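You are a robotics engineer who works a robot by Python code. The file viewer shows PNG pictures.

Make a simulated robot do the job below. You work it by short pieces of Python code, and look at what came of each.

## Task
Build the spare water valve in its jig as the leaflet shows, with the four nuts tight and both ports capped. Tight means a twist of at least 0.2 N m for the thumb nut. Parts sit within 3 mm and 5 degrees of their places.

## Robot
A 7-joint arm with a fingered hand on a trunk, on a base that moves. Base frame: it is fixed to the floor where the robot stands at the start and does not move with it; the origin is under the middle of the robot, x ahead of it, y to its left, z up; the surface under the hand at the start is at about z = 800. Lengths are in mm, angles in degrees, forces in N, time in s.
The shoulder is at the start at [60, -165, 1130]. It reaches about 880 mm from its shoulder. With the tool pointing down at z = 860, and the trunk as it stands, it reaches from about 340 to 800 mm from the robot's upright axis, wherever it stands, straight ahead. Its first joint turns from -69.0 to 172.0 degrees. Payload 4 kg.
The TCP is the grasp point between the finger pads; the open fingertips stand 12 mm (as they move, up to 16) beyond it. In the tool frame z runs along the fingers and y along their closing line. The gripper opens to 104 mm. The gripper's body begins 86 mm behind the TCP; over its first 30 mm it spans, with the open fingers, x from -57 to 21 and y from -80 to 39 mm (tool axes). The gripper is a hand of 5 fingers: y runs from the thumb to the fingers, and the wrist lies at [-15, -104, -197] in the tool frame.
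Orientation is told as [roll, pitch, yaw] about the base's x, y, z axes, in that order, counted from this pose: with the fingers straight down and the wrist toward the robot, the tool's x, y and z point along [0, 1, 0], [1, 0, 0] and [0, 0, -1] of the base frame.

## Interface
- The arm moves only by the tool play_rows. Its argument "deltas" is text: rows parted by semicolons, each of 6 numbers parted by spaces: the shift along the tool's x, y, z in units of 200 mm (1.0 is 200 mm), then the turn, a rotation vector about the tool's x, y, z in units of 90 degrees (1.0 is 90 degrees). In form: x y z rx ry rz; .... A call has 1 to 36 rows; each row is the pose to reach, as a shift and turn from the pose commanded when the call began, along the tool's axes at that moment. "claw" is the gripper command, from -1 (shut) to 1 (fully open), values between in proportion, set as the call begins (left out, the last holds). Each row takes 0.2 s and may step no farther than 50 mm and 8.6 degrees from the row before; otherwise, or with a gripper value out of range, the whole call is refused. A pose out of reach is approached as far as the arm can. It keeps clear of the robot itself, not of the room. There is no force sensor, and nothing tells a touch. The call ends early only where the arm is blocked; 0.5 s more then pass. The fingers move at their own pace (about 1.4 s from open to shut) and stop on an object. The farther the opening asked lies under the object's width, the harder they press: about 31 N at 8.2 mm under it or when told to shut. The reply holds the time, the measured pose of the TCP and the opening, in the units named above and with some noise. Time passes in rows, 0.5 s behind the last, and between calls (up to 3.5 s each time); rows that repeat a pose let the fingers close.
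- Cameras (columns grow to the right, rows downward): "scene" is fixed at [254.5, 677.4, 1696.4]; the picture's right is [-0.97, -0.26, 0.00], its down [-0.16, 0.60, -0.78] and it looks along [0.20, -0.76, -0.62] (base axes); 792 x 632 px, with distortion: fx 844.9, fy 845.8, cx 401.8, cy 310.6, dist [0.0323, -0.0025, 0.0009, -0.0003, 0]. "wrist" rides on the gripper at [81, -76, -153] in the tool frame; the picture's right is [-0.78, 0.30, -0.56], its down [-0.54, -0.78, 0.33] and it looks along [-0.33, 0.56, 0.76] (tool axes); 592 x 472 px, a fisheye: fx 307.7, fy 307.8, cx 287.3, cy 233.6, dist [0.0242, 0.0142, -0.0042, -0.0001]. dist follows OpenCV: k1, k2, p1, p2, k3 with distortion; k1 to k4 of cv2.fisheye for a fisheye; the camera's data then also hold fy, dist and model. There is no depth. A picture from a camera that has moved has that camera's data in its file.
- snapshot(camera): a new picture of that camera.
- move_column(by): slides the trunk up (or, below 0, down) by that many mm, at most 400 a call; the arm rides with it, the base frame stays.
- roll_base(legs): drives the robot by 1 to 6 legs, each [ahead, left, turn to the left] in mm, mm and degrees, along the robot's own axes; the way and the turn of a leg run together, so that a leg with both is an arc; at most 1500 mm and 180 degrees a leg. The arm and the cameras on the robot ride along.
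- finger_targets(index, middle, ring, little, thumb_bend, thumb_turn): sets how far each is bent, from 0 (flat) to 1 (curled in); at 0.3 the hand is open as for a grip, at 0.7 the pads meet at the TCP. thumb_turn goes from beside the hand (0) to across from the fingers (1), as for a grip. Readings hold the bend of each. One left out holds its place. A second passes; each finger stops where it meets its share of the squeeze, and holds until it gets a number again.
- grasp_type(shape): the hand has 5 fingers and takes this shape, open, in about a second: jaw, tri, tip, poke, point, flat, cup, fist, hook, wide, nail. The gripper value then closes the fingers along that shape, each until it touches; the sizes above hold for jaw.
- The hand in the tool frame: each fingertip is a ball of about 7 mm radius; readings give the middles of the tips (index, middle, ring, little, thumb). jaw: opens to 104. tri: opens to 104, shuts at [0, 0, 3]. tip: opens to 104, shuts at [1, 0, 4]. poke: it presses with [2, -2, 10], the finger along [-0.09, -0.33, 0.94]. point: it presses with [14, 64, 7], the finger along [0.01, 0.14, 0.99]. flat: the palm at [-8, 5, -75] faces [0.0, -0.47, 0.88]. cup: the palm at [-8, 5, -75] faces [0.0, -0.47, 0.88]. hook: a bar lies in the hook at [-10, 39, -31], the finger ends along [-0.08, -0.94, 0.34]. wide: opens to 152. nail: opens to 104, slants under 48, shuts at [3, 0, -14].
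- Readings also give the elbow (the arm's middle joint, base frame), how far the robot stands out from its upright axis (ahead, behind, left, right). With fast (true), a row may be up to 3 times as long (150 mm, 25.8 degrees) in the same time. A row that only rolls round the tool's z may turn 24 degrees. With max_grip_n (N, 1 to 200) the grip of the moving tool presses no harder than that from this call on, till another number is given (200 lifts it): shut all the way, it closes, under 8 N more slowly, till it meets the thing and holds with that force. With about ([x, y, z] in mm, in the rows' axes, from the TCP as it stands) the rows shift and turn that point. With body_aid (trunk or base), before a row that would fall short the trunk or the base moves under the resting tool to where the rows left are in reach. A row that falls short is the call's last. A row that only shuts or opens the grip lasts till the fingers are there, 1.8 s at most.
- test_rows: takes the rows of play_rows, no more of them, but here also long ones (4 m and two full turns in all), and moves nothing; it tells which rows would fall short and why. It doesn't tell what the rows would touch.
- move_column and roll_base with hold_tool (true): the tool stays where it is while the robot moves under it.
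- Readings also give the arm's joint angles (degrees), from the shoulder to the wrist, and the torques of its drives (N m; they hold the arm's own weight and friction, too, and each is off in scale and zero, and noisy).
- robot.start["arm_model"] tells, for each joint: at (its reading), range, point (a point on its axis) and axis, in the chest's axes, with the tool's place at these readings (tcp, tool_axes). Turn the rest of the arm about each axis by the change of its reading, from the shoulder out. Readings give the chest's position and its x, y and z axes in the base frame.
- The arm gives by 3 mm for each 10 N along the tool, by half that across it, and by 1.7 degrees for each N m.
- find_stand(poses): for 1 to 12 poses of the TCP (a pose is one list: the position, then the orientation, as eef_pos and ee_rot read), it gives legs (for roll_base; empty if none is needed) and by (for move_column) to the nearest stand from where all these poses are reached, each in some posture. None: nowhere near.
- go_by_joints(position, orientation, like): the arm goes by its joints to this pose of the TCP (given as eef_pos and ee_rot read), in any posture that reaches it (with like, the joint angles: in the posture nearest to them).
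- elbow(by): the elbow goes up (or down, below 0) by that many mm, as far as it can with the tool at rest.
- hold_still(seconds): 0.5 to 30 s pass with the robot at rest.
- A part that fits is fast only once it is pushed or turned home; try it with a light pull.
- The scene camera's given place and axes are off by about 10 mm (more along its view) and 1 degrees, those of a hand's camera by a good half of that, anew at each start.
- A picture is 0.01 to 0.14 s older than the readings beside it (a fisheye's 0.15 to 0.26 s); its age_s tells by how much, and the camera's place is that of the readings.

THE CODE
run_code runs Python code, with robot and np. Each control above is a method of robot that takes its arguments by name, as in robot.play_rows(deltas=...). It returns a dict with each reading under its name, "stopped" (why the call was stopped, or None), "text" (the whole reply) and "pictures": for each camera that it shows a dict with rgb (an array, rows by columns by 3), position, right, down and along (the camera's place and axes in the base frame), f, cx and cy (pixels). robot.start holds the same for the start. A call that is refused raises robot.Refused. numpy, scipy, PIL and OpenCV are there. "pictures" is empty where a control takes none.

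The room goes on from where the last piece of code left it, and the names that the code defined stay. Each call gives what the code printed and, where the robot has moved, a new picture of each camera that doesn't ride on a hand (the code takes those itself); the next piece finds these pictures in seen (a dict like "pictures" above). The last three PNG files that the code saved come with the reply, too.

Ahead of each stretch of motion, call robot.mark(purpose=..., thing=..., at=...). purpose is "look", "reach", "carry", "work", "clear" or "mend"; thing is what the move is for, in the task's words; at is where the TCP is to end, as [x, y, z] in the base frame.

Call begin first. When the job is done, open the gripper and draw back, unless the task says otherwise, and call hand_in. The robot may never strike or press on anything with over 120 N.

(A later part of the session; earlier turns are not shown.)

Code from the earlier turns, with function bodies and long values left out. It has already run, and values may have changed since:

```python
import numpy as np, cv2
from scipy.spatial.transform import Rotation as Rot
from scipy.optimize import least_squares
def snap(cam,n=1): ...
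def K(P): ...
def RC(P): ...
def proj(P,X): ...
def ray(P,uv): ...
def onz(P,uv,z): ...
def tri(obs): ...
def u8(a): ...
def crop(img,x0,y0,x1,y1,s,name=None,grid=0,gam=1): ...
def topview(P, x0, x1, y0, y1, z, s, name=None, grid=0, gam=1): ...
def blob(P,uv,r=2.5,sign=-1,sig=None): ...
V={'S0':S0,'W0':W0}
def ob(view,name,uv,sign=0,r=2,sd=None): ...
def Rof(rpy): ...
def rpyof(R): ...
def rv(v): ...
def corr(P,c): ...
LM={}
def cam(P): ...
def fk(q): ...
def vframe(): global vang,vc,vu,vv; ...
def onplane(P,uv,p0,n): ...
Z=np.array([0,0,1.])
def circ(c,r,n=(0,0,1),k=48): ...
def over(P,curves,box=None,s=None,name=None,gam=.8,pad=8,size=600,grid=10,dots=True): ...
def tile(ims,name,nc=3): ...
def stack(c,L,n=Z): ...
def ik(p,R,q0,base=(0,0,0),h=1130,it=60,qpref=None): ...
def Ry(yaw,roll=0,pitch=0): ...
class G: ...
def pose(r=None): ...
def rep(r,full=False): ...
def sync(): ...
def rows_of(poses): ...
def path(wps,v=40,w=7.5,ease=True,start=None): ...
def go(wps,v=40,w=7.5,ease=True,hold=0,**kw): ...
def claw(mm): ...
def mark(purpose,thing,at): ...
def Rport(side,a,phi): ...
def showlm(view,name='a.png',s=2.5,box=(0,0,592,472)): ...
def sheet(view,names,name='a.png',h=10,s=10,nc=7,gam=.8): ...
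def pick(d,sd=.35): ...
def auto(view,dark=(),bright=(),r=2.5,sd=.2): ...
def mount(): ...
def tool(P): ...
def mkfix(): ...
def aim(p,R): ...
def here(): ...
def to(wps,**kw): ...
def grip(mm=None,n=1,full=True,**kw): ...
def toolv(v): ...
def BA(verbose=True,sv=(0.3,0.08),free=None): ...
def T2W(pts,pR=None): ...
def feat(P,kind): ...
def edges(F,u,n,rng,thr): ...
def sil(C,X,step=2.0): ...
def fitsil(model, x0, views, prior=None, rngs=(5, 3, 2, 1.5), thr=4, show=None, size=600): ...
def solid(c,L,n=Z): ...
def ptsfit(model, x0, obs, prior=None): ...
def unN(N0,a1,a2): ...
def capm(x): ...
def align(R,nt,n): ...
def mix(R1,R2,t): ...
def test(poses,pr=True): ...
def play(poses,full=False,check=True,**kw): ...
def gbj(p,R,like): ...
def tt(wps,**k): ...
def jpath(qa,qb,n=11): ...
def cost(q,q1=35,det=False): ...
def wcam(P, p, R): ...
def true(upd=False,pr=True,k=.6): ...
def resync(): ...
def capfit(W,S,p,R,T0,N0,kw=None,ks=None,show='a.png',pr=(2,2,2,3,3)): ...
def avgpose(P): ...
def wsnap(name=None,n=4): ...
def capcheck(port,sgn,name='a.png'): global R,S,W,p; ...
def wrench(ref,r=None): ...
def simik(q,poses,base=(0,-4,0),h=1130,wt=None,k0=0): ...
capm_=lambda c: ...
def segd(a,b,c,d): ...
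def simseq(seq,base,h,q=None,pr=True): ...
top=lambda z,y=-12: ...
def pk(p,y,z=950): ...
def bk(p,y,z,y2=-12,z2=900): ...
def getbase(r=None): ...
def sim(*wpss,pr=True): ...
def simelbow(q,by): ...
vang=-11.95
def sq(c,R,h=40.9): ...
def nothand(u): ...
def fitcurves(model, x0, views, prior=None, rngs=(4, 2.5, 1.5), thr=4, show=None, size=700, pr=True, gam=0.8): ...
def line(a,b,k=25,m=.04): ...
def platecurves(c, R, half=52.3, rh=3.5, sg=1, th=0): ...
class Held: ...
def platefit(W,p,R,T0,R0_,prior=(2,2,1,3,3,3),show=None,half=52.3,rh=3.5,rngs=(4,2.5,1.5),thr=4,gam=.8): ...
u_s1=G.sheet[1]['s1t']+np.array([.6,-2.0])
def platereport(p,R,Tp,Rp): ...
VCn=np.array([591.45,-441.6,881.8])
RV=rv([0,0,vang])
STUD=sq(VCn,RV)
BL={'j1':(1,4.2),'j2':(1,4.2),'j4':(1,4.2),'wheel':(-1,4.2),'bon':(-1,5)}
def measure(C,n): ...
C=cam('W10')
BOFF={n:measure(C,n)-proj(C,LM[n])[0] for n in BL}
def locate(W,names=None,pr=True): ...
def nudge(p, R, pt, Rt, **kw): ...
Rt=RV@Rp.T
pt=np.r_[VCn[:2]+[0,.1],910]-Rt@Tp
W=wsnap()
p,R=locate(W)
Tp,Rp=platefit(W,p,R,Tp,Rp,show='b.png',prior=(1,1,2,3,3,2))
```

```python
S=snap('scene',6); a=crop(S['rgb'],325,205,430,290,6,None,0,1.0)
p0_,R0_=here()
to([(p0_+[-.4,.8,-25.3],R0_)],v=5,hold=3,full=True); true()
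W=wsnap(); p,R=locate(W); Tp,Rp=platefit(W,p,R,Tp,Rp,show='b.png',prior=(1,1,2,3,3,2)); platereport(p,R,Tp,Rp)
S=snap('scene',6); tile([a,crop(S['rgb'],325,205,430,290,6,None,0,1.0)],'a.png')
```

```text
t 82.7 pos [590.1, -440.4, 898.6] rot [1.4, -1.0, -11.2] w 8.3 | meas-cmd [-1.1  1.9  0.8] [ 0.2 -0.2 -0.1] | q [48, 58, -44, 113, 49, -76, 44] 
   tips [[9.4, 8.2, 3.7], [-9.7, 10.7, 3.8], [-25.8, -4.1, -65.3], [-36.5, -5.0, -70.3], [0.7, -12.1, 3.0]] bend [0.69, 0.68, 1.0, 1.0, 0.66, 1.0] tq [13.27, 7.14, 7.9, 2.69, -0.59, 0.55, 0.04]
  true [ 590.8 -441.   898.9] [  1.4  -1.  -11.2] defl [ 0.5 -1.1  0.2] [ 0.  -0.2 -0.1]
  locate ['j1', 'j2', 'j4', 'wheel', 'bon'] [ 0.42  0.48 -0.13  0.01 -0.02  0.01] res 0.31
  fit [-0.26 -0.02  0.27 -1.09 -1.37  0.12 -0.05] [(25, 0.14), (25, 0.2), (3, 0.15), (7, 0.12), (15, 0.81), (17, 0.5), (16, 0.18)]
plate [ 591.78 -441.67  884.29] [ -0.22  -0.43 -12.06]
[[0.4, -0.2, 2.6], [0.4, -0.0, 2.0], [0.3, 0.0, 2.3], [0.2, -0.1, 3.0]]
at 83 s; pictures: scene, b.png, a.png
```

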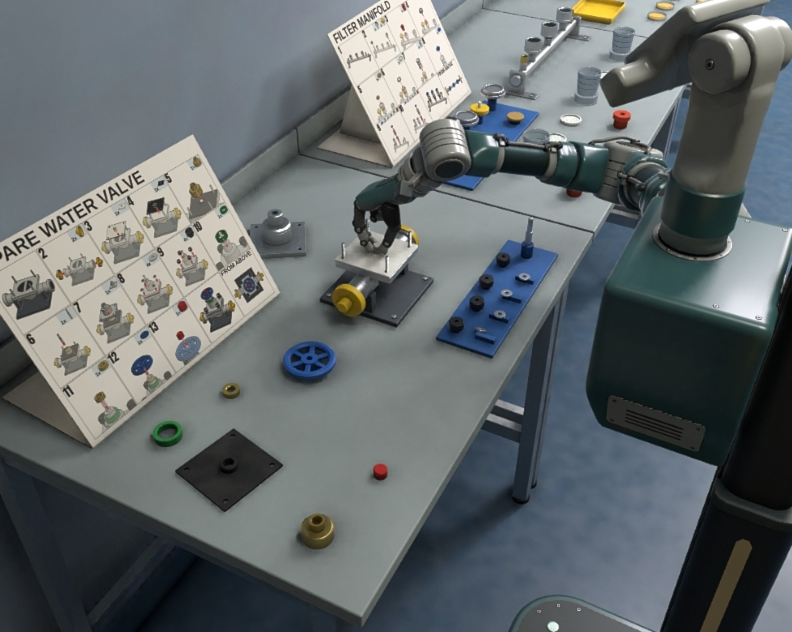

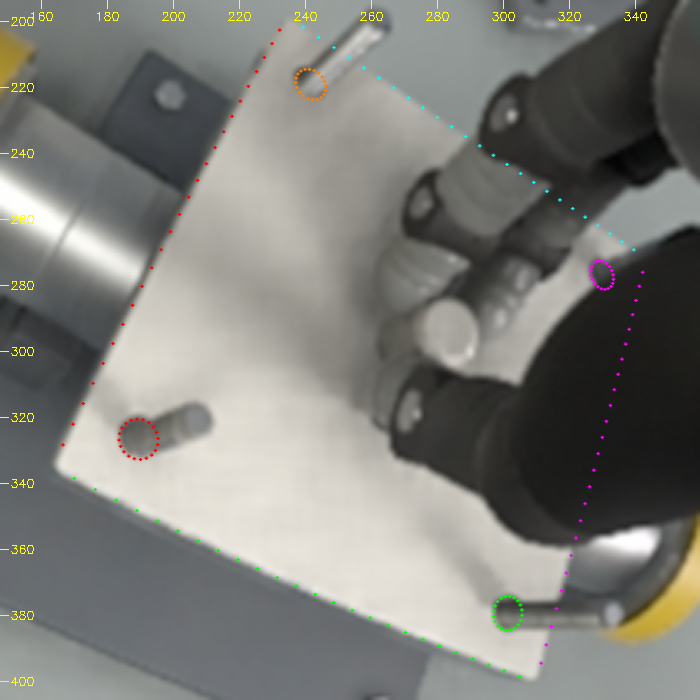

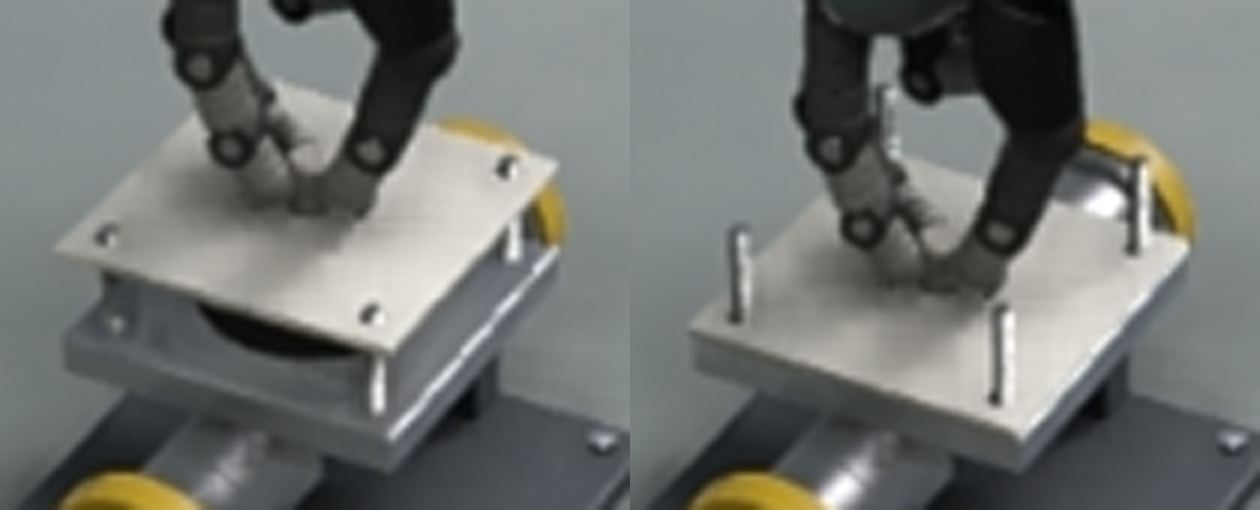

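```python
V['W11']=W; C=wcam(W,p,R)
print('stud tops',onz(C,[(262.5,202),(206.3,320.5),(333,379.3)],914.3),STUD)
p0_,R0_=here()
to([(p0_-[0,0,1.5],R0_)],v=2)
mark('clear','white diaphragm',p0_+[0,0,50])
grip(24,n=1)
kc=np.mean([LM['k%d'%i] for i in (1,2,3,4)],0); print(kc)
tile([over(cam(v),stack(kc,[(0,10),(9,10),(9,7)]),size=450,gam=.45) for v in ('S0','W1','W5')],'a.png')
for y in (0,12):
    print(y); sim([(p0_+[0,0,50],R0_),([610,-330,960],Ry(-8)),(kc+[0,-20,90],Ry(y)),(kc+[0,0,12],Ry(y))],bk(kc,y,950,y+12.75))
```

```text
stud tops [[ 638.44 -410.42  914.3 ]
 [ 559.97 -392.98  914.3 ]
 [ 543.24 -474.35  914.3 ]] [[ 639.94 -410.06  881.8 ]
 [ 559.91 -393.11  881.8 ]
 [ 542.96 -473.14  881.8 ]
 [ 622.99 -490.09  881.8 ]]
t 83.6 pos [591.0, -441.7, 898.6] rot [1.3, -1.2, -11.2] w 8.3 | meas-cmd [-0.2  0.6  2.3] [ 0.  -0.4 -0.1] | q [48, 58, -44, 113, 49, -76, 43] 
t 85.1 pos [591.3, -441.8, 898.2] rot [1.3, -1.0, -11.2] w 25.8 | meas-cmd [0.1 0.5 1.9] [ 0.1 -0.2 -0.1] | q [48, 58, -44, 113, 49, -76, 43] 
   tips [[9.1, 18.2, 3.6], [-7.9, 19.6, 3.7], [-25.9, -6.0, -56.7], [-36.7, -8.8, -64.5], [0.0, -23.0, 2.5]] bend [0.61, 0.61, 0.96, 0.98, 0.59, 1.0] tq [11.91, 6.77, 6.46, 2.03, -0.21, 0.16, -0.08]
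[673.33  -4.07 801.88]
0
  0      [59, -4, -74, 80, 23, -83, 63] margin j6 18  elbz 966 sp 155
  1      [47, 60, -41, 107, 66, -69, 12] margin j2 17  elbz 983 sp 152
12
  0      [59, -1, -73, 82, 28, -77, 51] margin j6 20  elbz 964 sp 155
  1      [47, 59, -40, 103, 76, -68, -5] margin j2 20  elbz 982 sp 152
at 85 s; pictures: scene, a.png
```

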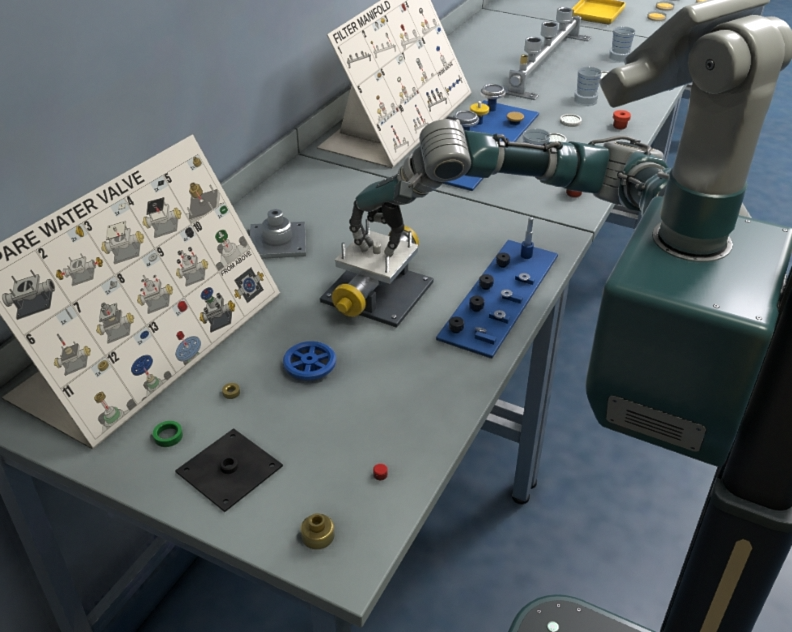

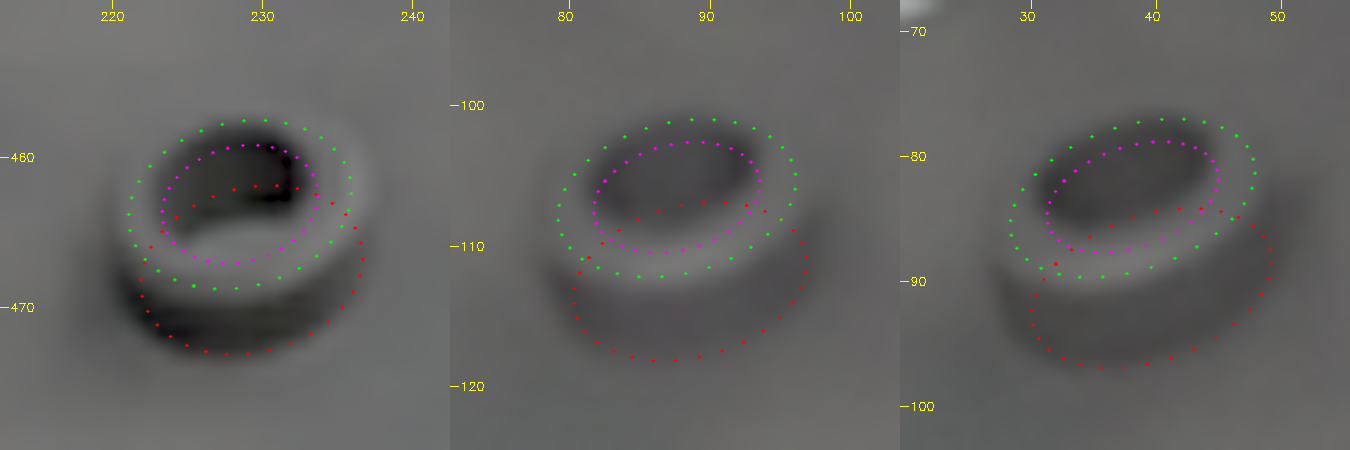

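```python
pp,RR_=toolv('W5'); C=cam('S0')
for u in ((397,360.3),(363.2,352),(393,358.5)):
    for xx in (0,8): print(u,xx,np.round(RR_.T@(onplane(C,u,pp+RR_[:,0]*xx,RR_[:,0])[0]-pp),1))
RK=Ry(0)
mark('reach','black backing sheet',kc+[0,0,12])
to([(p0_+[0,0,42],R0_),([610,-340,958],Ry(-8)),(kc+[0,-25,85],RK),(kc+[0,0,36],RK)],v=42,hold=3,claw=claw(34),full=True); p,R=true(True)
W=wsnap('W12'); S=snap('scene',8); showlm('W12','a.png',2)
T0=R.T@(kc-p); RP0=R.T@rv([0,0,-24.7])
Tp,Rp=platefit(W,p,R,T0,RP0,prior=(2,2,1,.3,.3,3),show='b.png',half=52.1,thr=2,gam=.5); print(Tp,p+R@Tp,Rot.from_matrix(R@Rp).as_euler('xyz',degrees=True))
```

```text
(397, 360.3) 0 [ -0.  -28.1  12.4]
(397, 360.3) 8 [  8.  -31.6   7.1]
(363.2, 352) 0 [-0.  31.1 19. ]
(363.2, 352) 8 [ 8.  27.1 13.6]
(393, 358.5) 0 [  0.  -21.1  11.7]
(393, 358.5) 8 [  8.  -24.6   6.4]
t 89.3 pos [673.4, -6.1, 836.2] rot [0.0, 0.0, -0.1] w 33.7 | meas-cmd [-0.8  0.4 -0.8] [ 0.1 -0.  -0.1] | q [66, -2, -78, 82, 30, -84, 67] 
   tips [[9.7, 23.6, 4.2], [-8.3, 24.3, 4.2], [-24.6, -6.5, -54.9], [-36.0, -8.4, -61.1], [0.6, -25.3, 2.8]] bend [0.57, 0.57, 0.95, 0.96, 0.57, 1.0] tq [16.47, -1.99, 6.81, 3.53, -0.78, 0.31, -0.01]
  true [672.6  -6.2 836.6] [-0.  0. -0.] defl [-0.7 -2.2 -1.3] [-0.  0. -0.]
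  fit [-0.35 -0.33 -0.6  -0.34 -0.04  0.81  0.1 ] [(25, 0.1), (25, 0.06), (11, 0.11), (5, 0.08), (20, 1.04), (20, 0.48), (20, 0.52)]
[ 1.84  0.36 34.07] [673.01  -4.42 802.48] [  0.11  -0.33 -25.51]
at 89 s; pictures: scene, a.png, b.png
```

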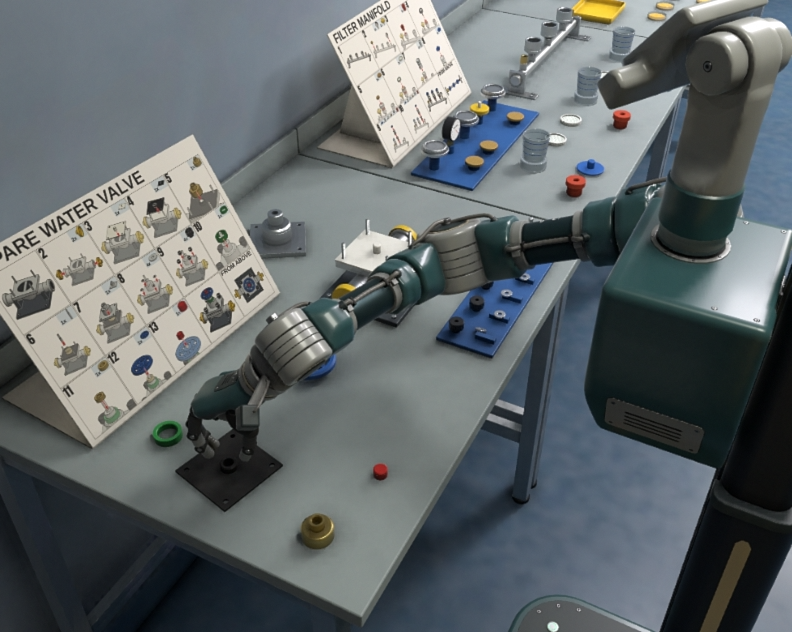

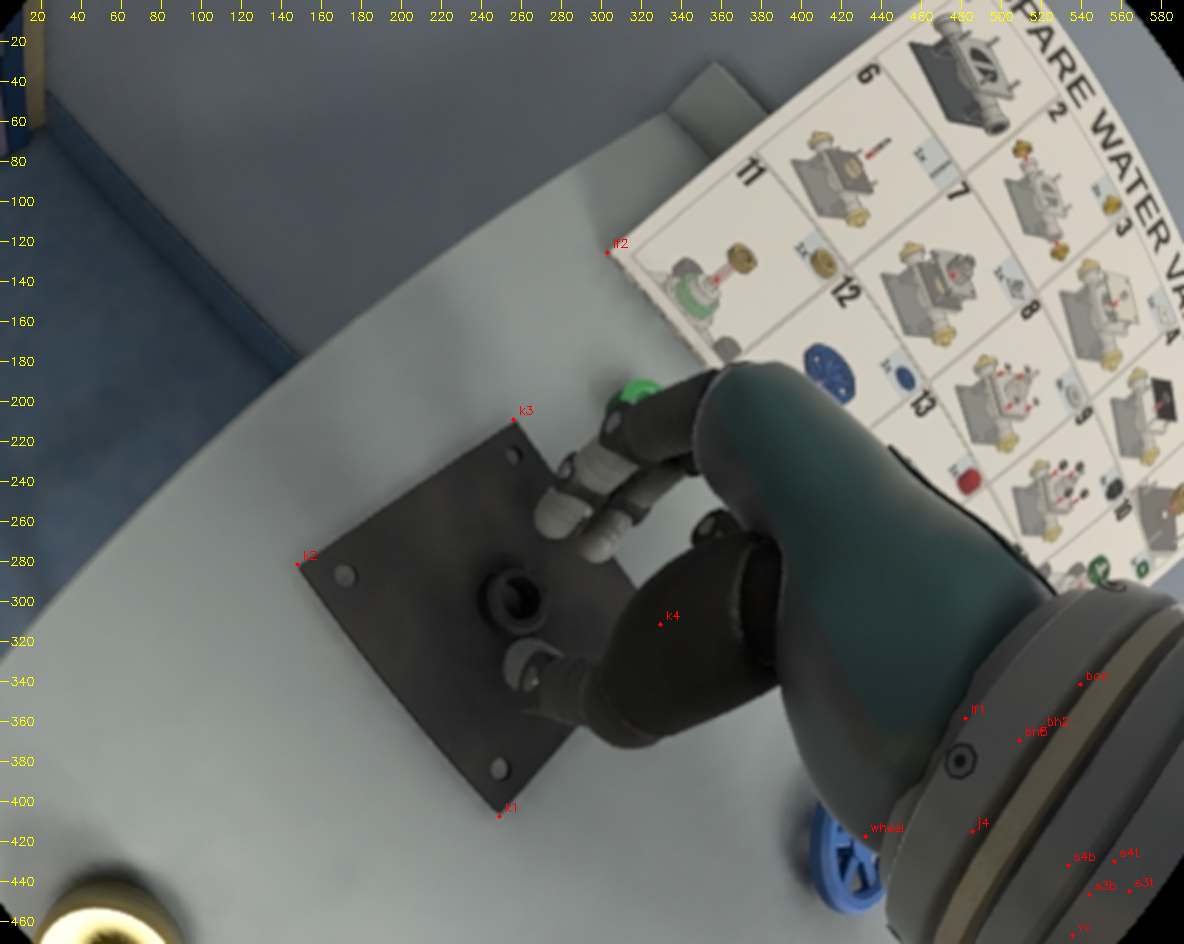

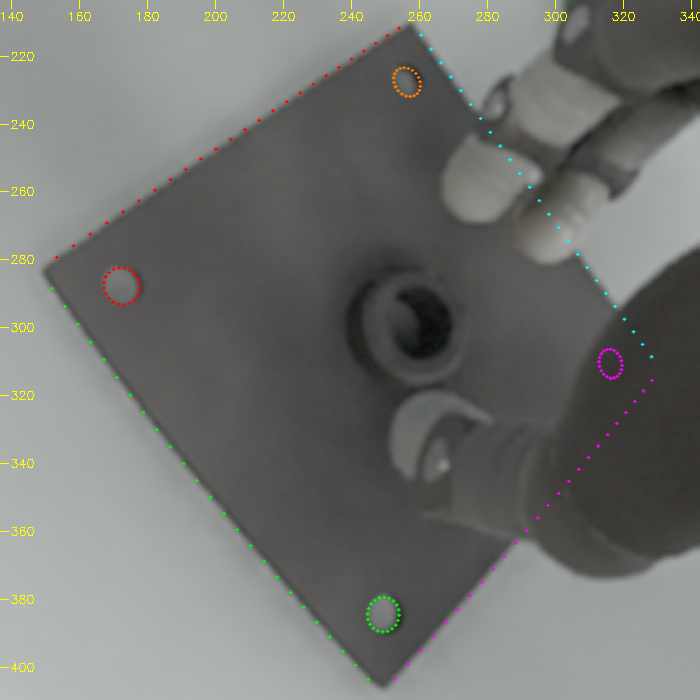

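```python
kc=p+R@Tp; Rk=R@Rp
a=over(wcam(W,p,R),stack(kc,[(0,11),(10,11),(10,7)]),size=500,gam=.45)
gK=np.r_[kc[:2],802.4+13.1]
G.op=p-G.cp
to([(gK+[0,0,3],RK),(gK,RK)],v=8,hold=4); true()
W=wsnap(); p,R=tool(W); Tp,Rp=platefit(W,p,R,R.T@(kc-p),R.T@Rk,prior=(2,2,1,.3,.3,3),half=52.2,thr=2); print(Tp)
if 12.5<Tp[2]<14 and np.abs(Tp[:2]).max()<2:
    r=grip(15,n=1,max_grip_n=6); true()
W=wsnap(); S=snap('scene',8); tile([a,crop(W['rgb'],230,240,330,340,5,None,20,.5),crop(S['rgb'],200,430,262,492,8,None,20,.5)],'a.png')
```

```text
t 91.0 pos [674.1, -2.7, 815.6] rot [0.0, 0.1, -0.1] w 33.9 | meas-cmd [-0.5  2.  -0.4] [ 0.1  0.1 -0.2] | q [69, -2, -85, 80, 33, -79, 72] 
  true [674.3  -3.3 816.2] [ 0.   0.1 -0. ] defl [1.3 1.1 0.7] [ 0.   0.1 -0. ]
  fit [ 1.84 -0.35 -0.9  -0.11 -0.07 -0.02 -0.23] [(25, 0.08), (25, 0.04), (10, 0.1), (4, 0.14), (18, 0.56), (20, 0.46), (18, 0.89)]
[ 0.72 -1.62 12.77]
t 91.7 pos [674.5, -4.4, 815.8] rot [0.0, 0.1, 0.0] w 19.7 | meas-cmd [-0.1  0.3 -0.2] [ 0.1  0.1 -0.1] | q [69, -2, -85, 80, 34, -79, 72] 
   tips [[9.7, 15.9, 4.1], [-8.0, 16.1, 3.9], [-24.6, -6.5, -54.9], [-36.0, -8.4, -61.1], [-0.3, -20.4, 3.9]] bend [0.63, 0.63, 0.95, 0.96, 0.62, 1.0] tq [16.44, -1.35, 6.79, 2.11, -0.75, 0.12, -0.06]
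  true [674.3  -3.7 816.1] [0.  0.1 0.1] defl [1.3 0.7 0.6] [0.  0.1 0.1]
at 92 s; pictures: scene, a.png
```

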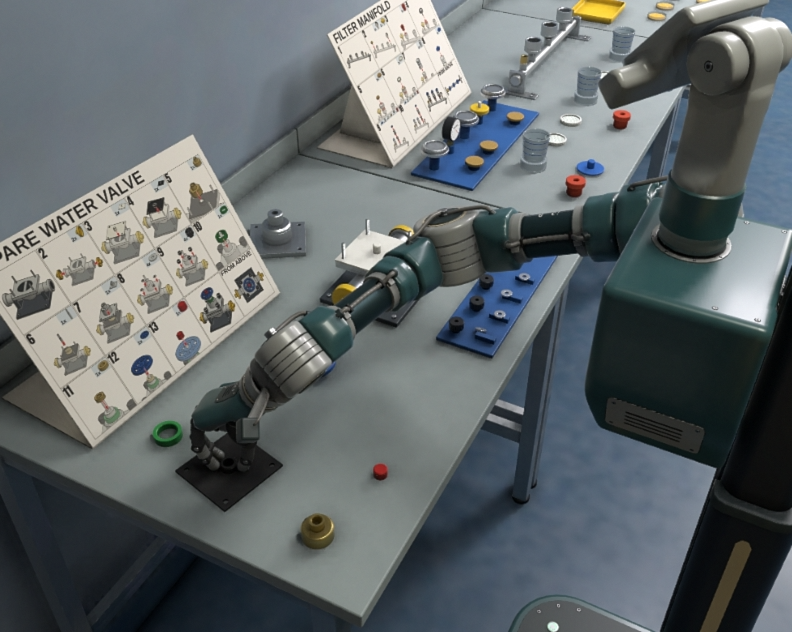

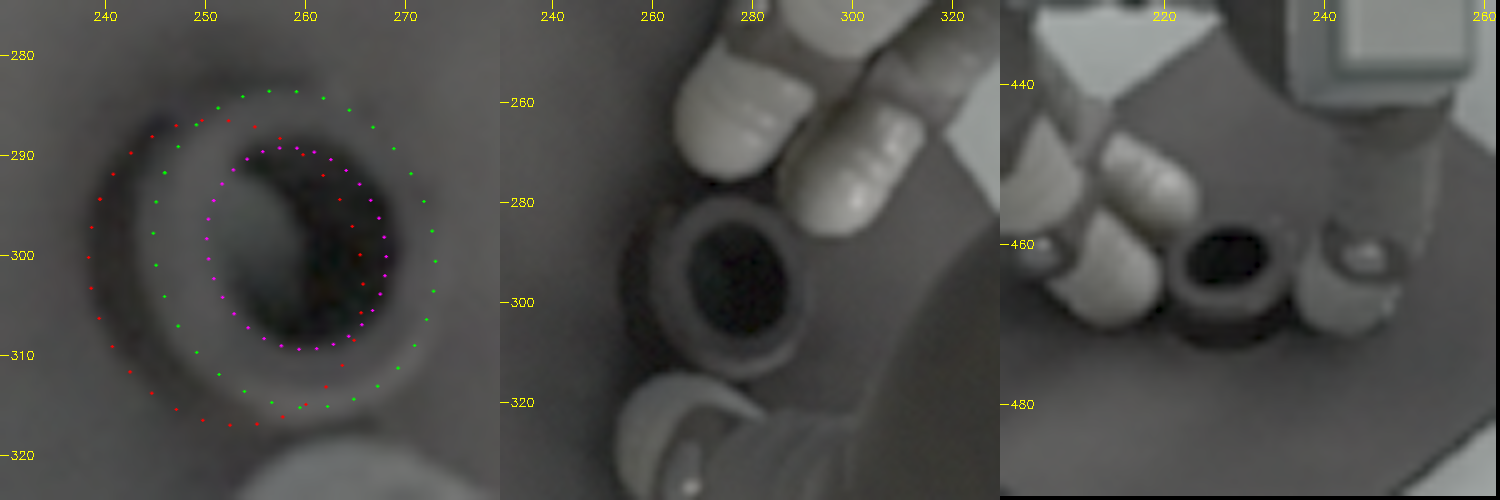

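```python
mark('carry','black backing sheet',VCn+[0,0,18])
play([(G.cp,G.cR)]*2,True)
ft=np.array(G.r['fingertips']); p0_,R0_=here()
play(path([aim(p0_+[0,0,14],R0_)],v=4,ease=False)+[aim(p0_+[0,0,14],R0_)]*1,True)
W=wsnap(); S=snap('scene',8); p,R=tool(W); Tp,Rp=platefit(W,p,R,Tp,Rp,prior=(2,2,2,4,4,3),half=52.2,thr=2,show='b.png',gam=.5); print(Tp,p+R@Tp,Rot.from_matrix(R@Rp).as_euler('xyz',degrees=True))
```

```text
t 92.6 pos [674.7, -4.0, 815.3] rot [0.0, 0.0, 0.0] w 16.9 | meas-cmd [ 0.1  0.7 -0.7] [ 0.1 -0.  -0.1] | q [70, -2, -86, 80, 34, -78, 73] 
   tips [[8.2, 13.8, 3.6], [-9.1, 13.9, 3.4], [-24.8, -6.3, -61.7], [-36.3, -7.9, -66.6], [-0.4, -16.7, 3.4]] bend [0.64, 0.65, 0.99, 1.0, 0.63, 1.0] tq [15.84, -1.0, 6.67, 2.23, -0.64, -0.07, -0.06]
t 94.0 pos [674.8, -4.2, 829.7] rot [0.0, 0.0, -0.1] w 17.4 | meas-cmd [ 0.2  0.5 -0.3] [ 0.1 -0.  -0.2] | q [71, -2, -85, 81, 35, -80, 72] 
   tips [[8.2, 13.8, 3.6], [-9.1, 13.9, 3.4], [-24.0, -5.1, -65.1], [-36.9, -4.7, -71.3], [-0.4, -16.7, 3.4]] bend [0.65, 0.65, 1.0, 1.0, 0.63, 1.0] tq [17.68, -2.31, 7.38, 2.48, -0.77, 0.1, -0.02]
  fit [-0.76  0.79 -0.06 -0.53 -0.24 -0.31 -0.12] [(25, 0.13), (25, 0.04), (11, 0.11), (4, 0.95), (15, 0.2), (15, 0.69), (18, 0.82)]
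[-0.04 -0.83 12.71] [674.11  -4.1  817.42] [  0.09  -1.09 -25.19]
at 94 s; pictures: scene, b.png
```

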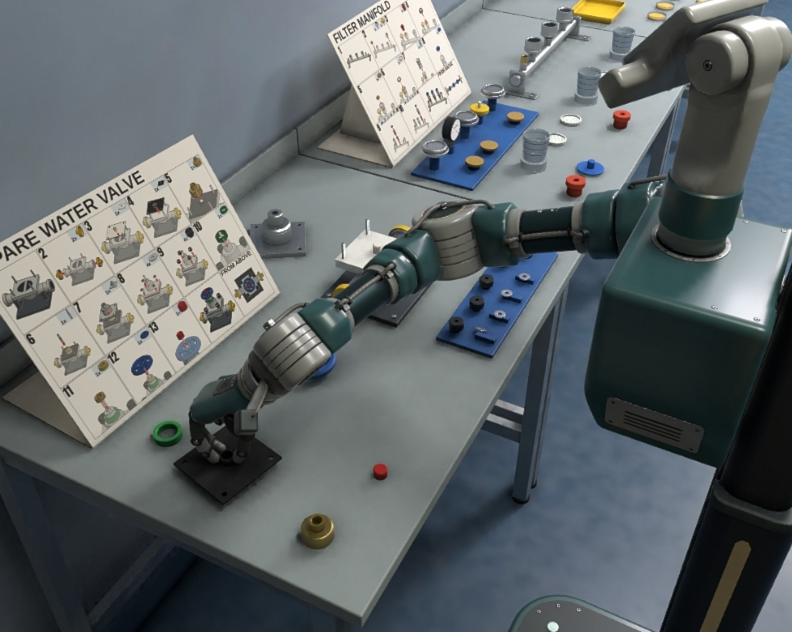

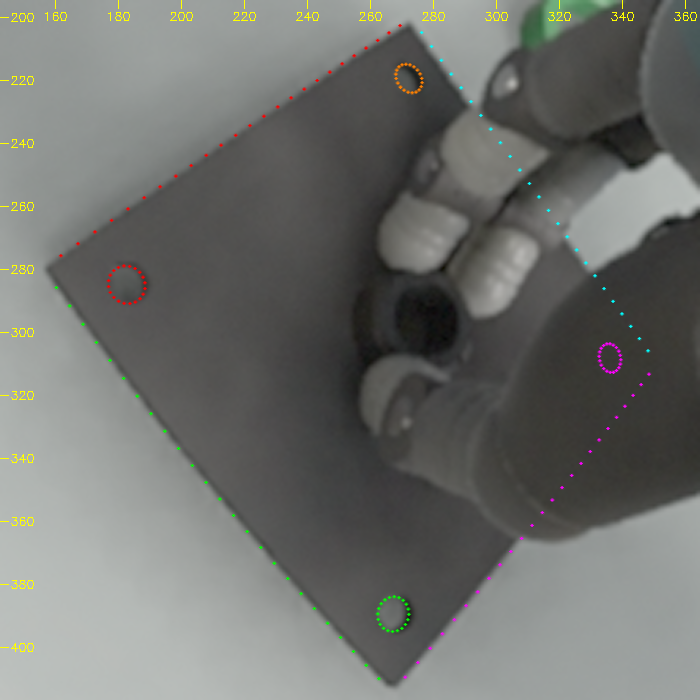

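```python
Rt=RV@Rp.T; pt=np.r_[VCn[:2],921.5]-Rt@Tp; print(pt,rpyof(Rt))
p0_,R0_=here()
wps=[(p0_+[-10,-40,50],R0_),([625,-270,950],mix(R0_,Rt,.7)),(pt+[5,30,14],Rt),(pt+[0,0,5],Rt),(pt,Rt)]
o=sim(wps)
mark('carry','black backing sheet',pt)
to(wps,v=32,hold=4,full=True); true()
W=wsnap('W13'); p,R=locate(W); Tp,Rp=platefit(W,p,R,Tp,Rp,show='b.png',half=52.1,thr=2,gam=.55,prior=(1,1,.7,2,2,2)); platereport(p,R,Tp,Rp)
S=snap('scene',8); cur=[circ(s+[0,0,32.7],2.5) for s in STUD]+[circ(h,3.5) for h in sq(p+R@Tp,R@Rp)]
over(cam(S),cur,size=700,name='a.png',pad=10,gam=.55);
```

```text
[ 592.49 -441.4   934.2 ] [ 0.38  1.05 13.22]
  0      [71, 66, -67, 106, 77, -62, 14] margin j2 26  elbz 1036 sp 205
t 98.9 pos [593.9, -442.0, 934.1] rot [0.3, 1.1, 13.2] w 17.3 | meas-cmd [-0.2 -0.4 -0.6] [ 0.  -0.  -0.1] | q [71, 65, -66, 106, 75, -64, 15] 
   tips [[9.0, 14.1, 2.8], [-7.6, 14.1, 3.4], [-24.0, -5.1, -65.1], [-36.9, -4.7, -71.3], [-0.6, -17.0, 3.0]] bend [0.66, 0.65, 1.0, 1.0, 0.63, 1.0] tq [13.96, 4.0, 8.59, 1.29, -0.21, 0.55, 0.03]
  true [ 593.2 -441.8  934.2] [ 0.2  1.  13.2] defl [ 0.7 -0.4 -0. ] [-0.1 -0.  -0. ]
  locate ['j1', 'j2', 'j4', 'wheel'] [ 0.38 -0.54 -0.18 -0.03 -0.02  0.01] res 0.65
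  fit [ 0.67  0.15  0.31 -1.31  1.02 -2.76 -0.23] [(25, 0.12), (25, 0.1), (9, 0.16), (4, 0.05), (14, 0.36), (17, 0.28), (17, 0.92)]
plate [ 592.56 -441.93  921.  ] [ 1.37 -0.87 -9.24]
[[-0.5, 1.9, 40.8], [-1.2, -1.9, 39.6], [2.7, -2.6, 37.6], [3.4, 1.2, 38.8]]
at 99 s; pictures: scene, b.png, a.png
```

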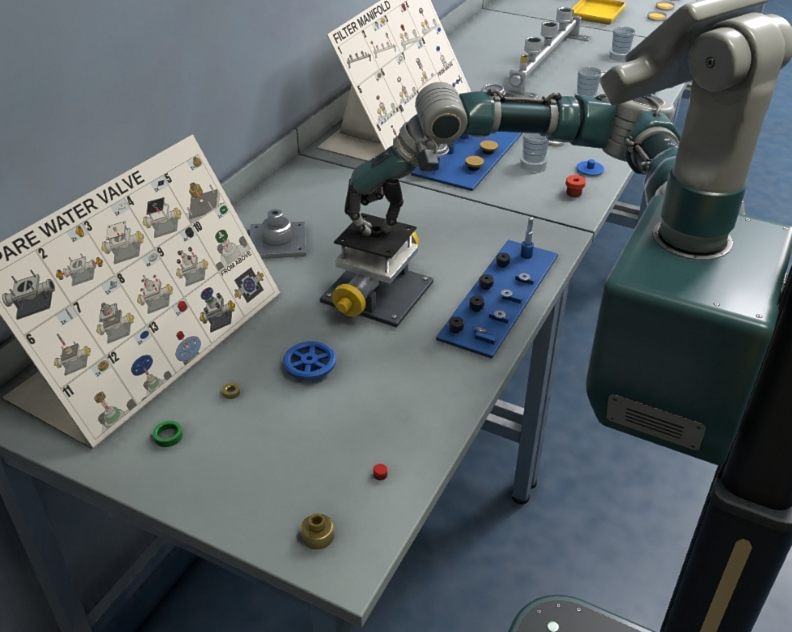

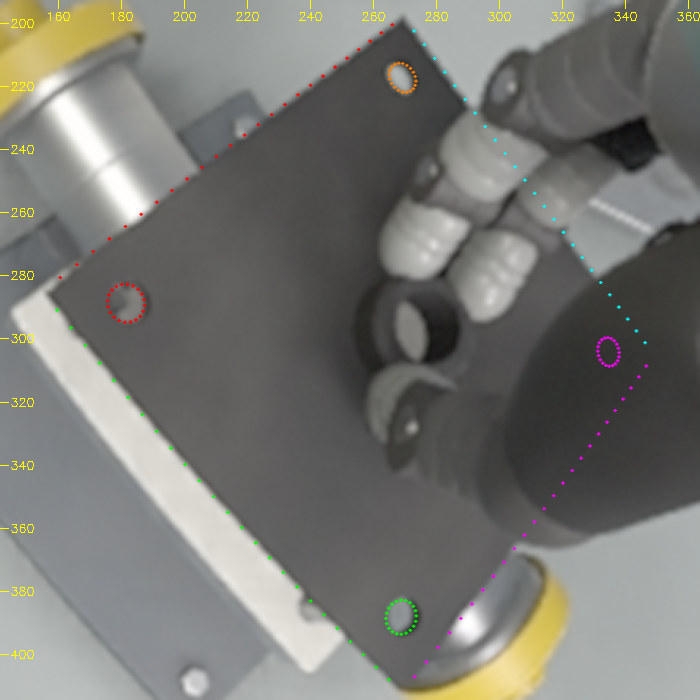

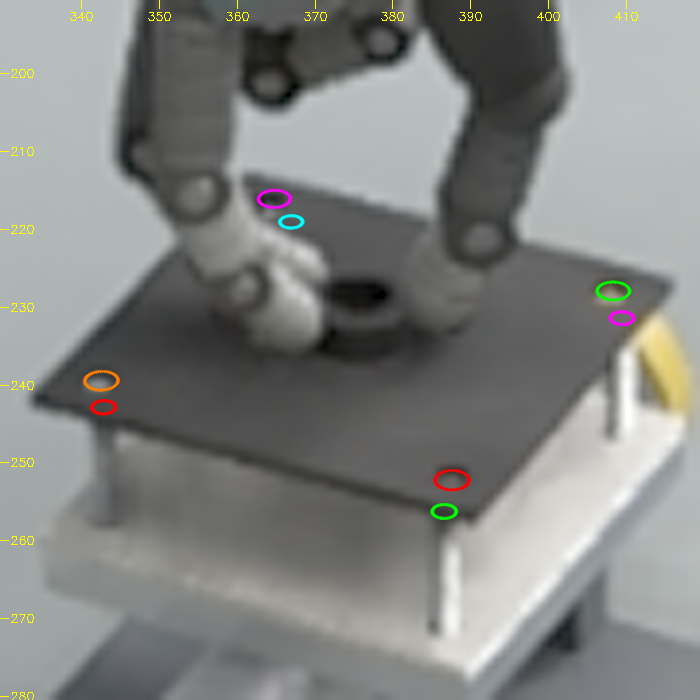

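```python
p,R=locate(W,['j1','j2','wheel'])
Rt=RV@Rp.T; pt=np.r_[VCn[:2],918.3]-Rt@Tp
nudge(p,R,pt,Rt,v=3,w=2,hold=4)
W=wsnap(); p,R=locate(W,['j1','j2','wheel']); Tp,Rp=platefit(W,p,R,Tp,Rp,show='b.png',half=52.1,thr=2,gam=.55,prior=(1,1,.5,2,2,2)); platereport(p,R,Tp,Rp)
```

```text
locate ['j1', 'j2', 'wheel'] [ 0.43 -0.42 -0.22 -0.03 -0.01  0.03] res 0.21
t 100.2 pos [592.8, -441.1, 932.8] rot [-0.5, 2.3, 10.6] w 17.4 | meas-cmd [-0.3  0.1  0.8] [ 0.2 -0.1  0.1] | q [71, 64, -66, 107, 72, -66, 20] 
  locate ['j1', 'j2', 'wheel'] [ 0.4   0.02  0.27  0.01 -0.02 -0.01] res 0.12
  fit [ 0.29 -0.03  0.06  0.13  0.85  1.45 -0.14] [(23, 0.12), (25, 0.08), (11, 0.16), (4, 0.05), (16, 0.76), (20, 0.71), (14, 0.92)]
plate [ 591.57 -440.22  919.42] [  0.96   0.4  -13.33]
[[0.9, 0.2, 38.0], [1.3, 2.1, 38.6], [-0.6, 2.6, 37.2], [-1.1, 0.6, 36.6]]
at 100 s; pictures: scene, b.png
```

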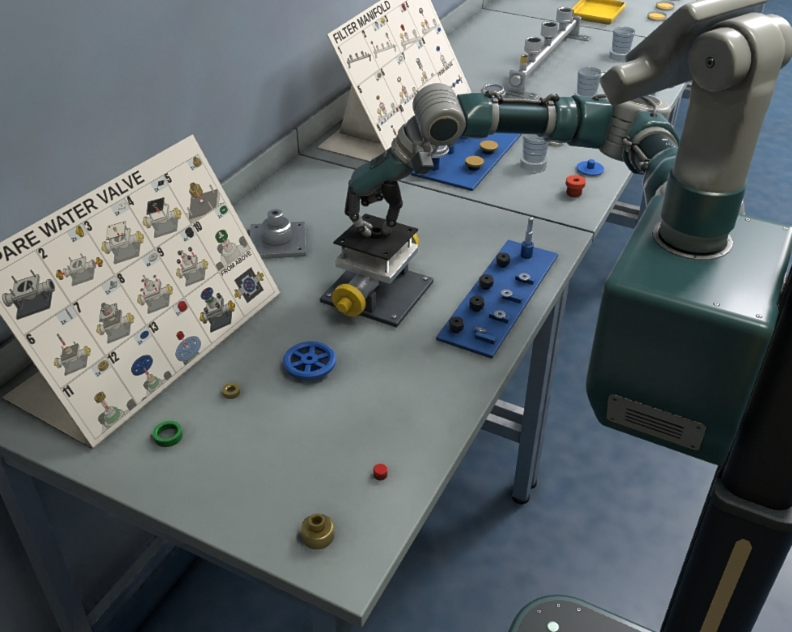

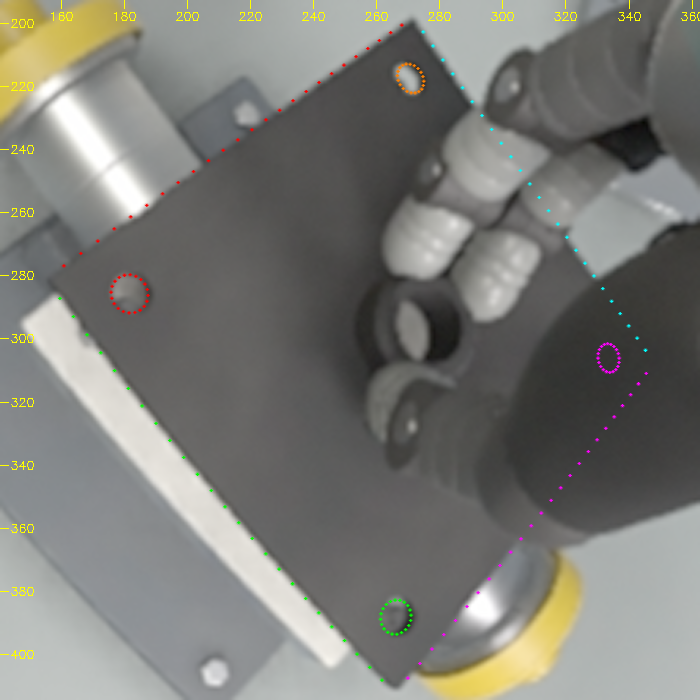

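```python
Rt=RV@Rp.T; pt=np.r_[VCn[:2],918.0]-Rt@Tp
nudge(p,R,pt,Rt,v=3,w=2,hold=3,full=True)
W=wsnap(); p,R=locate(W,['j1','j2','wheel']); Tp,Rp=platefit(W,p,R,Tp,Rp,show='b.png',half=52.1,thr=2,gam=.55,prior=(1,1,.5,2,2,2)); platereport(p,R,Tp,Rp)
```

```text
t 101.1 pos [591.8, -442.3, 930.4] rot [-1.7, 2.5, 11.8] w 17.4 | meas-cmd [-1.2  0.  -0.2] [-0.  0. -0.] | q [71, 64, -67, 107, 72, -66, 18] 
   tips [[8.9, 13.6, 3.5], [-7.6, 14.1, 3.4], [-24.0, -5.1, -65.1], [-36.9, -4.7, -71.3], [-0.4, -17.4, 3.1]] bend [0.66, 0.65, 1.0, 1.0, 0.63, 1.0] tq [13.3, 4.02, 8.38, 0.97, -0.26, 0.57, 0.01]
  locate ['j1', 'j2', 'wheel'] [ 0.99 -0.29  0.17  0.   -0.04 -0.01] res 0.17
  fit [ 0.22  0.03 -0.02 -0.53  0.15  0.23 -0.21] [(24, 0.12), (25, 0.04), (10, 0.23), (4, 0.07), (14, 0.6), (19, 0.71), (15, 1.16)]
plate [ 591.16 -441.55  917.57] [  0.13  -0.31 -12.29]
[[-0.1, -0.2, 36.1], [-0.0, 0.2, 35.6], [-0.5, 0.3, 35.5], [-0.6, -0.1, 35.9]]
at 101 s; pictures: scene, b.png
```

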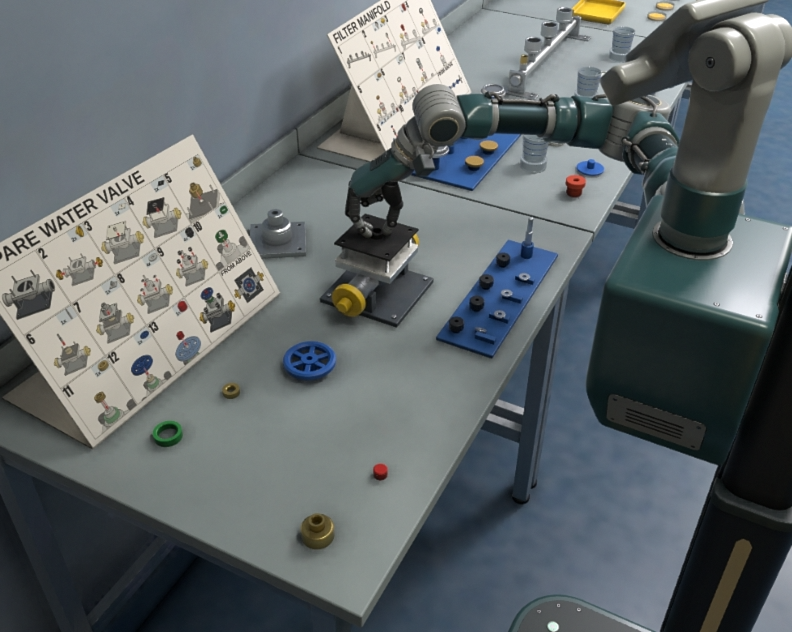

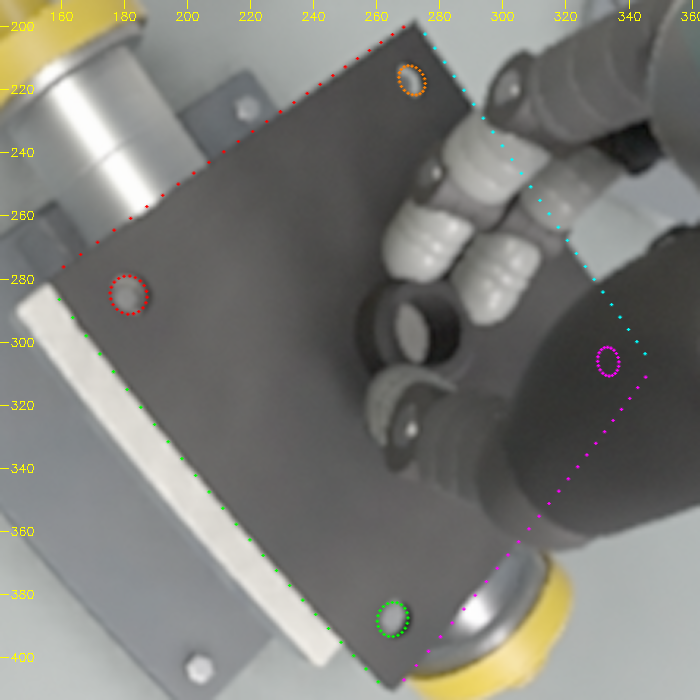

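```python
G.op=p-G.cp; G.oR=R@G.cR.T; p0_,R0_=here()
to([(p0_+[.3,0,-8],R0_)],v=2.7,hold=1)
W=wsnap(); p,R=locate(W,['j1','j2','wheel']); T2,R2=platefit(W,p,R,Tp,Rp,half=52.1,thr=2,gam=.55,prior=(1,1,2,3,3,2)); platereport(p,R,T2,R2)
if (R@R2)[2,2]>np.cos(np.radians(2)) and abs(T2[2]-Tp[2])<1:
    Tp,Rp=T2,R2
    to([(p0_+[.3,0,-31],R0_)],v=4,hold=3,full=True); true()
    W=wsnap(); p,R=locate(W,['j1','j2','wheel']); Tp,Rp=platefit(W,p,R,Tp,Rp,half=52.1,thr=2,gam=.55,prior=(1,1,2,3,3,2)); platereport(p,R,Tp,Rp)
S=snap('scene',6); tile([crop(W['rgb'],140,180,380,420,2.6,None,0,.6),crop(S['rgb'],325,195,430,290,6,None,0,.6)],'a.png')
```

```text
t 102.5 pos [593.1, -440.4, 923.8] rot [-1.6, 2.5, 11.8] w 17.3 | meas-cmd [-0.2  1.9  1.2] [ 0.1  0.  -0. ] | q [71, 64, -67, 107, 71, -65, 18] 
  locate ['j1', 'j2', 'wheel'] [ 0.41  0.01  0.14  0.01 -0.02 -0.03] res 0.13
  fit [-0.72  0.23  0.82  0.14  0.04 -0.43  0.03] [(24, 0.11), (25, 0.04), (11, 0.2), (4, 0.03), (17, 0.26), (18, 0.34), (15, 0.52)]
plate [ 592.37 -441.16  910.46] [  0.15  -0.11 -11.87]
[[0.9, 0.5, 28.8], [0.8, 0.4, 28.7], [1.0, 0.4, 28.5], [1.0, 0.5, 28.6]]
t 104.8 pos [592.6, -441.8, 900.9] rot [-1.6, 2.5, 11.8] w 17.3 | meas-cmd [-0.7  0.5  1.3] [ 0.1  0.  -0. ] | q [68, 64, -68, 107, 70, -62, 18] 
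   tips [[8.0, 12.9, 3.9], [-7.7, 14.2, 3.5], [-24.0, -5.1, -65.1], [-36.9, -4.7, -71.3], [0.1, -18.6, 2.4]] bend [0.65, 0.66, 1.0, 1.0, 0.62, 1.0] tq [12.12, 3.78, 7.21, 1.07, -0.24, 0.48, -0.04]
  true [ 592. -441.  901.] [-1.6  2.5 11.8] defl [-0.8  1.   1.3] [ 0.1  0.  -0. ]
  locate ['j1', 'j2', 'wheel'] [ 0.76 -0.1   0.46  0.02 -0.02  0.01] res 0.24
  fit [-0.58 -0.38  0.1   0.14  1.15  0.56  0.12] [(25, 0.34), (25, 0.12), (10, 0.18), (4, 0.14), (17, 1.11), (19, 0.6), (15, 0.47)]
plate [ 591.52 -441.91  887.5 ] [  1.21   0.45 -12.49]
[[0.4, -0.8, 6.2], [0.5, -0.0, 6.9], [-0.2, 0.1, 5.2], [-0.4, -0.6, 4.5]]
at 105 s; pictures: scene, a.png
```

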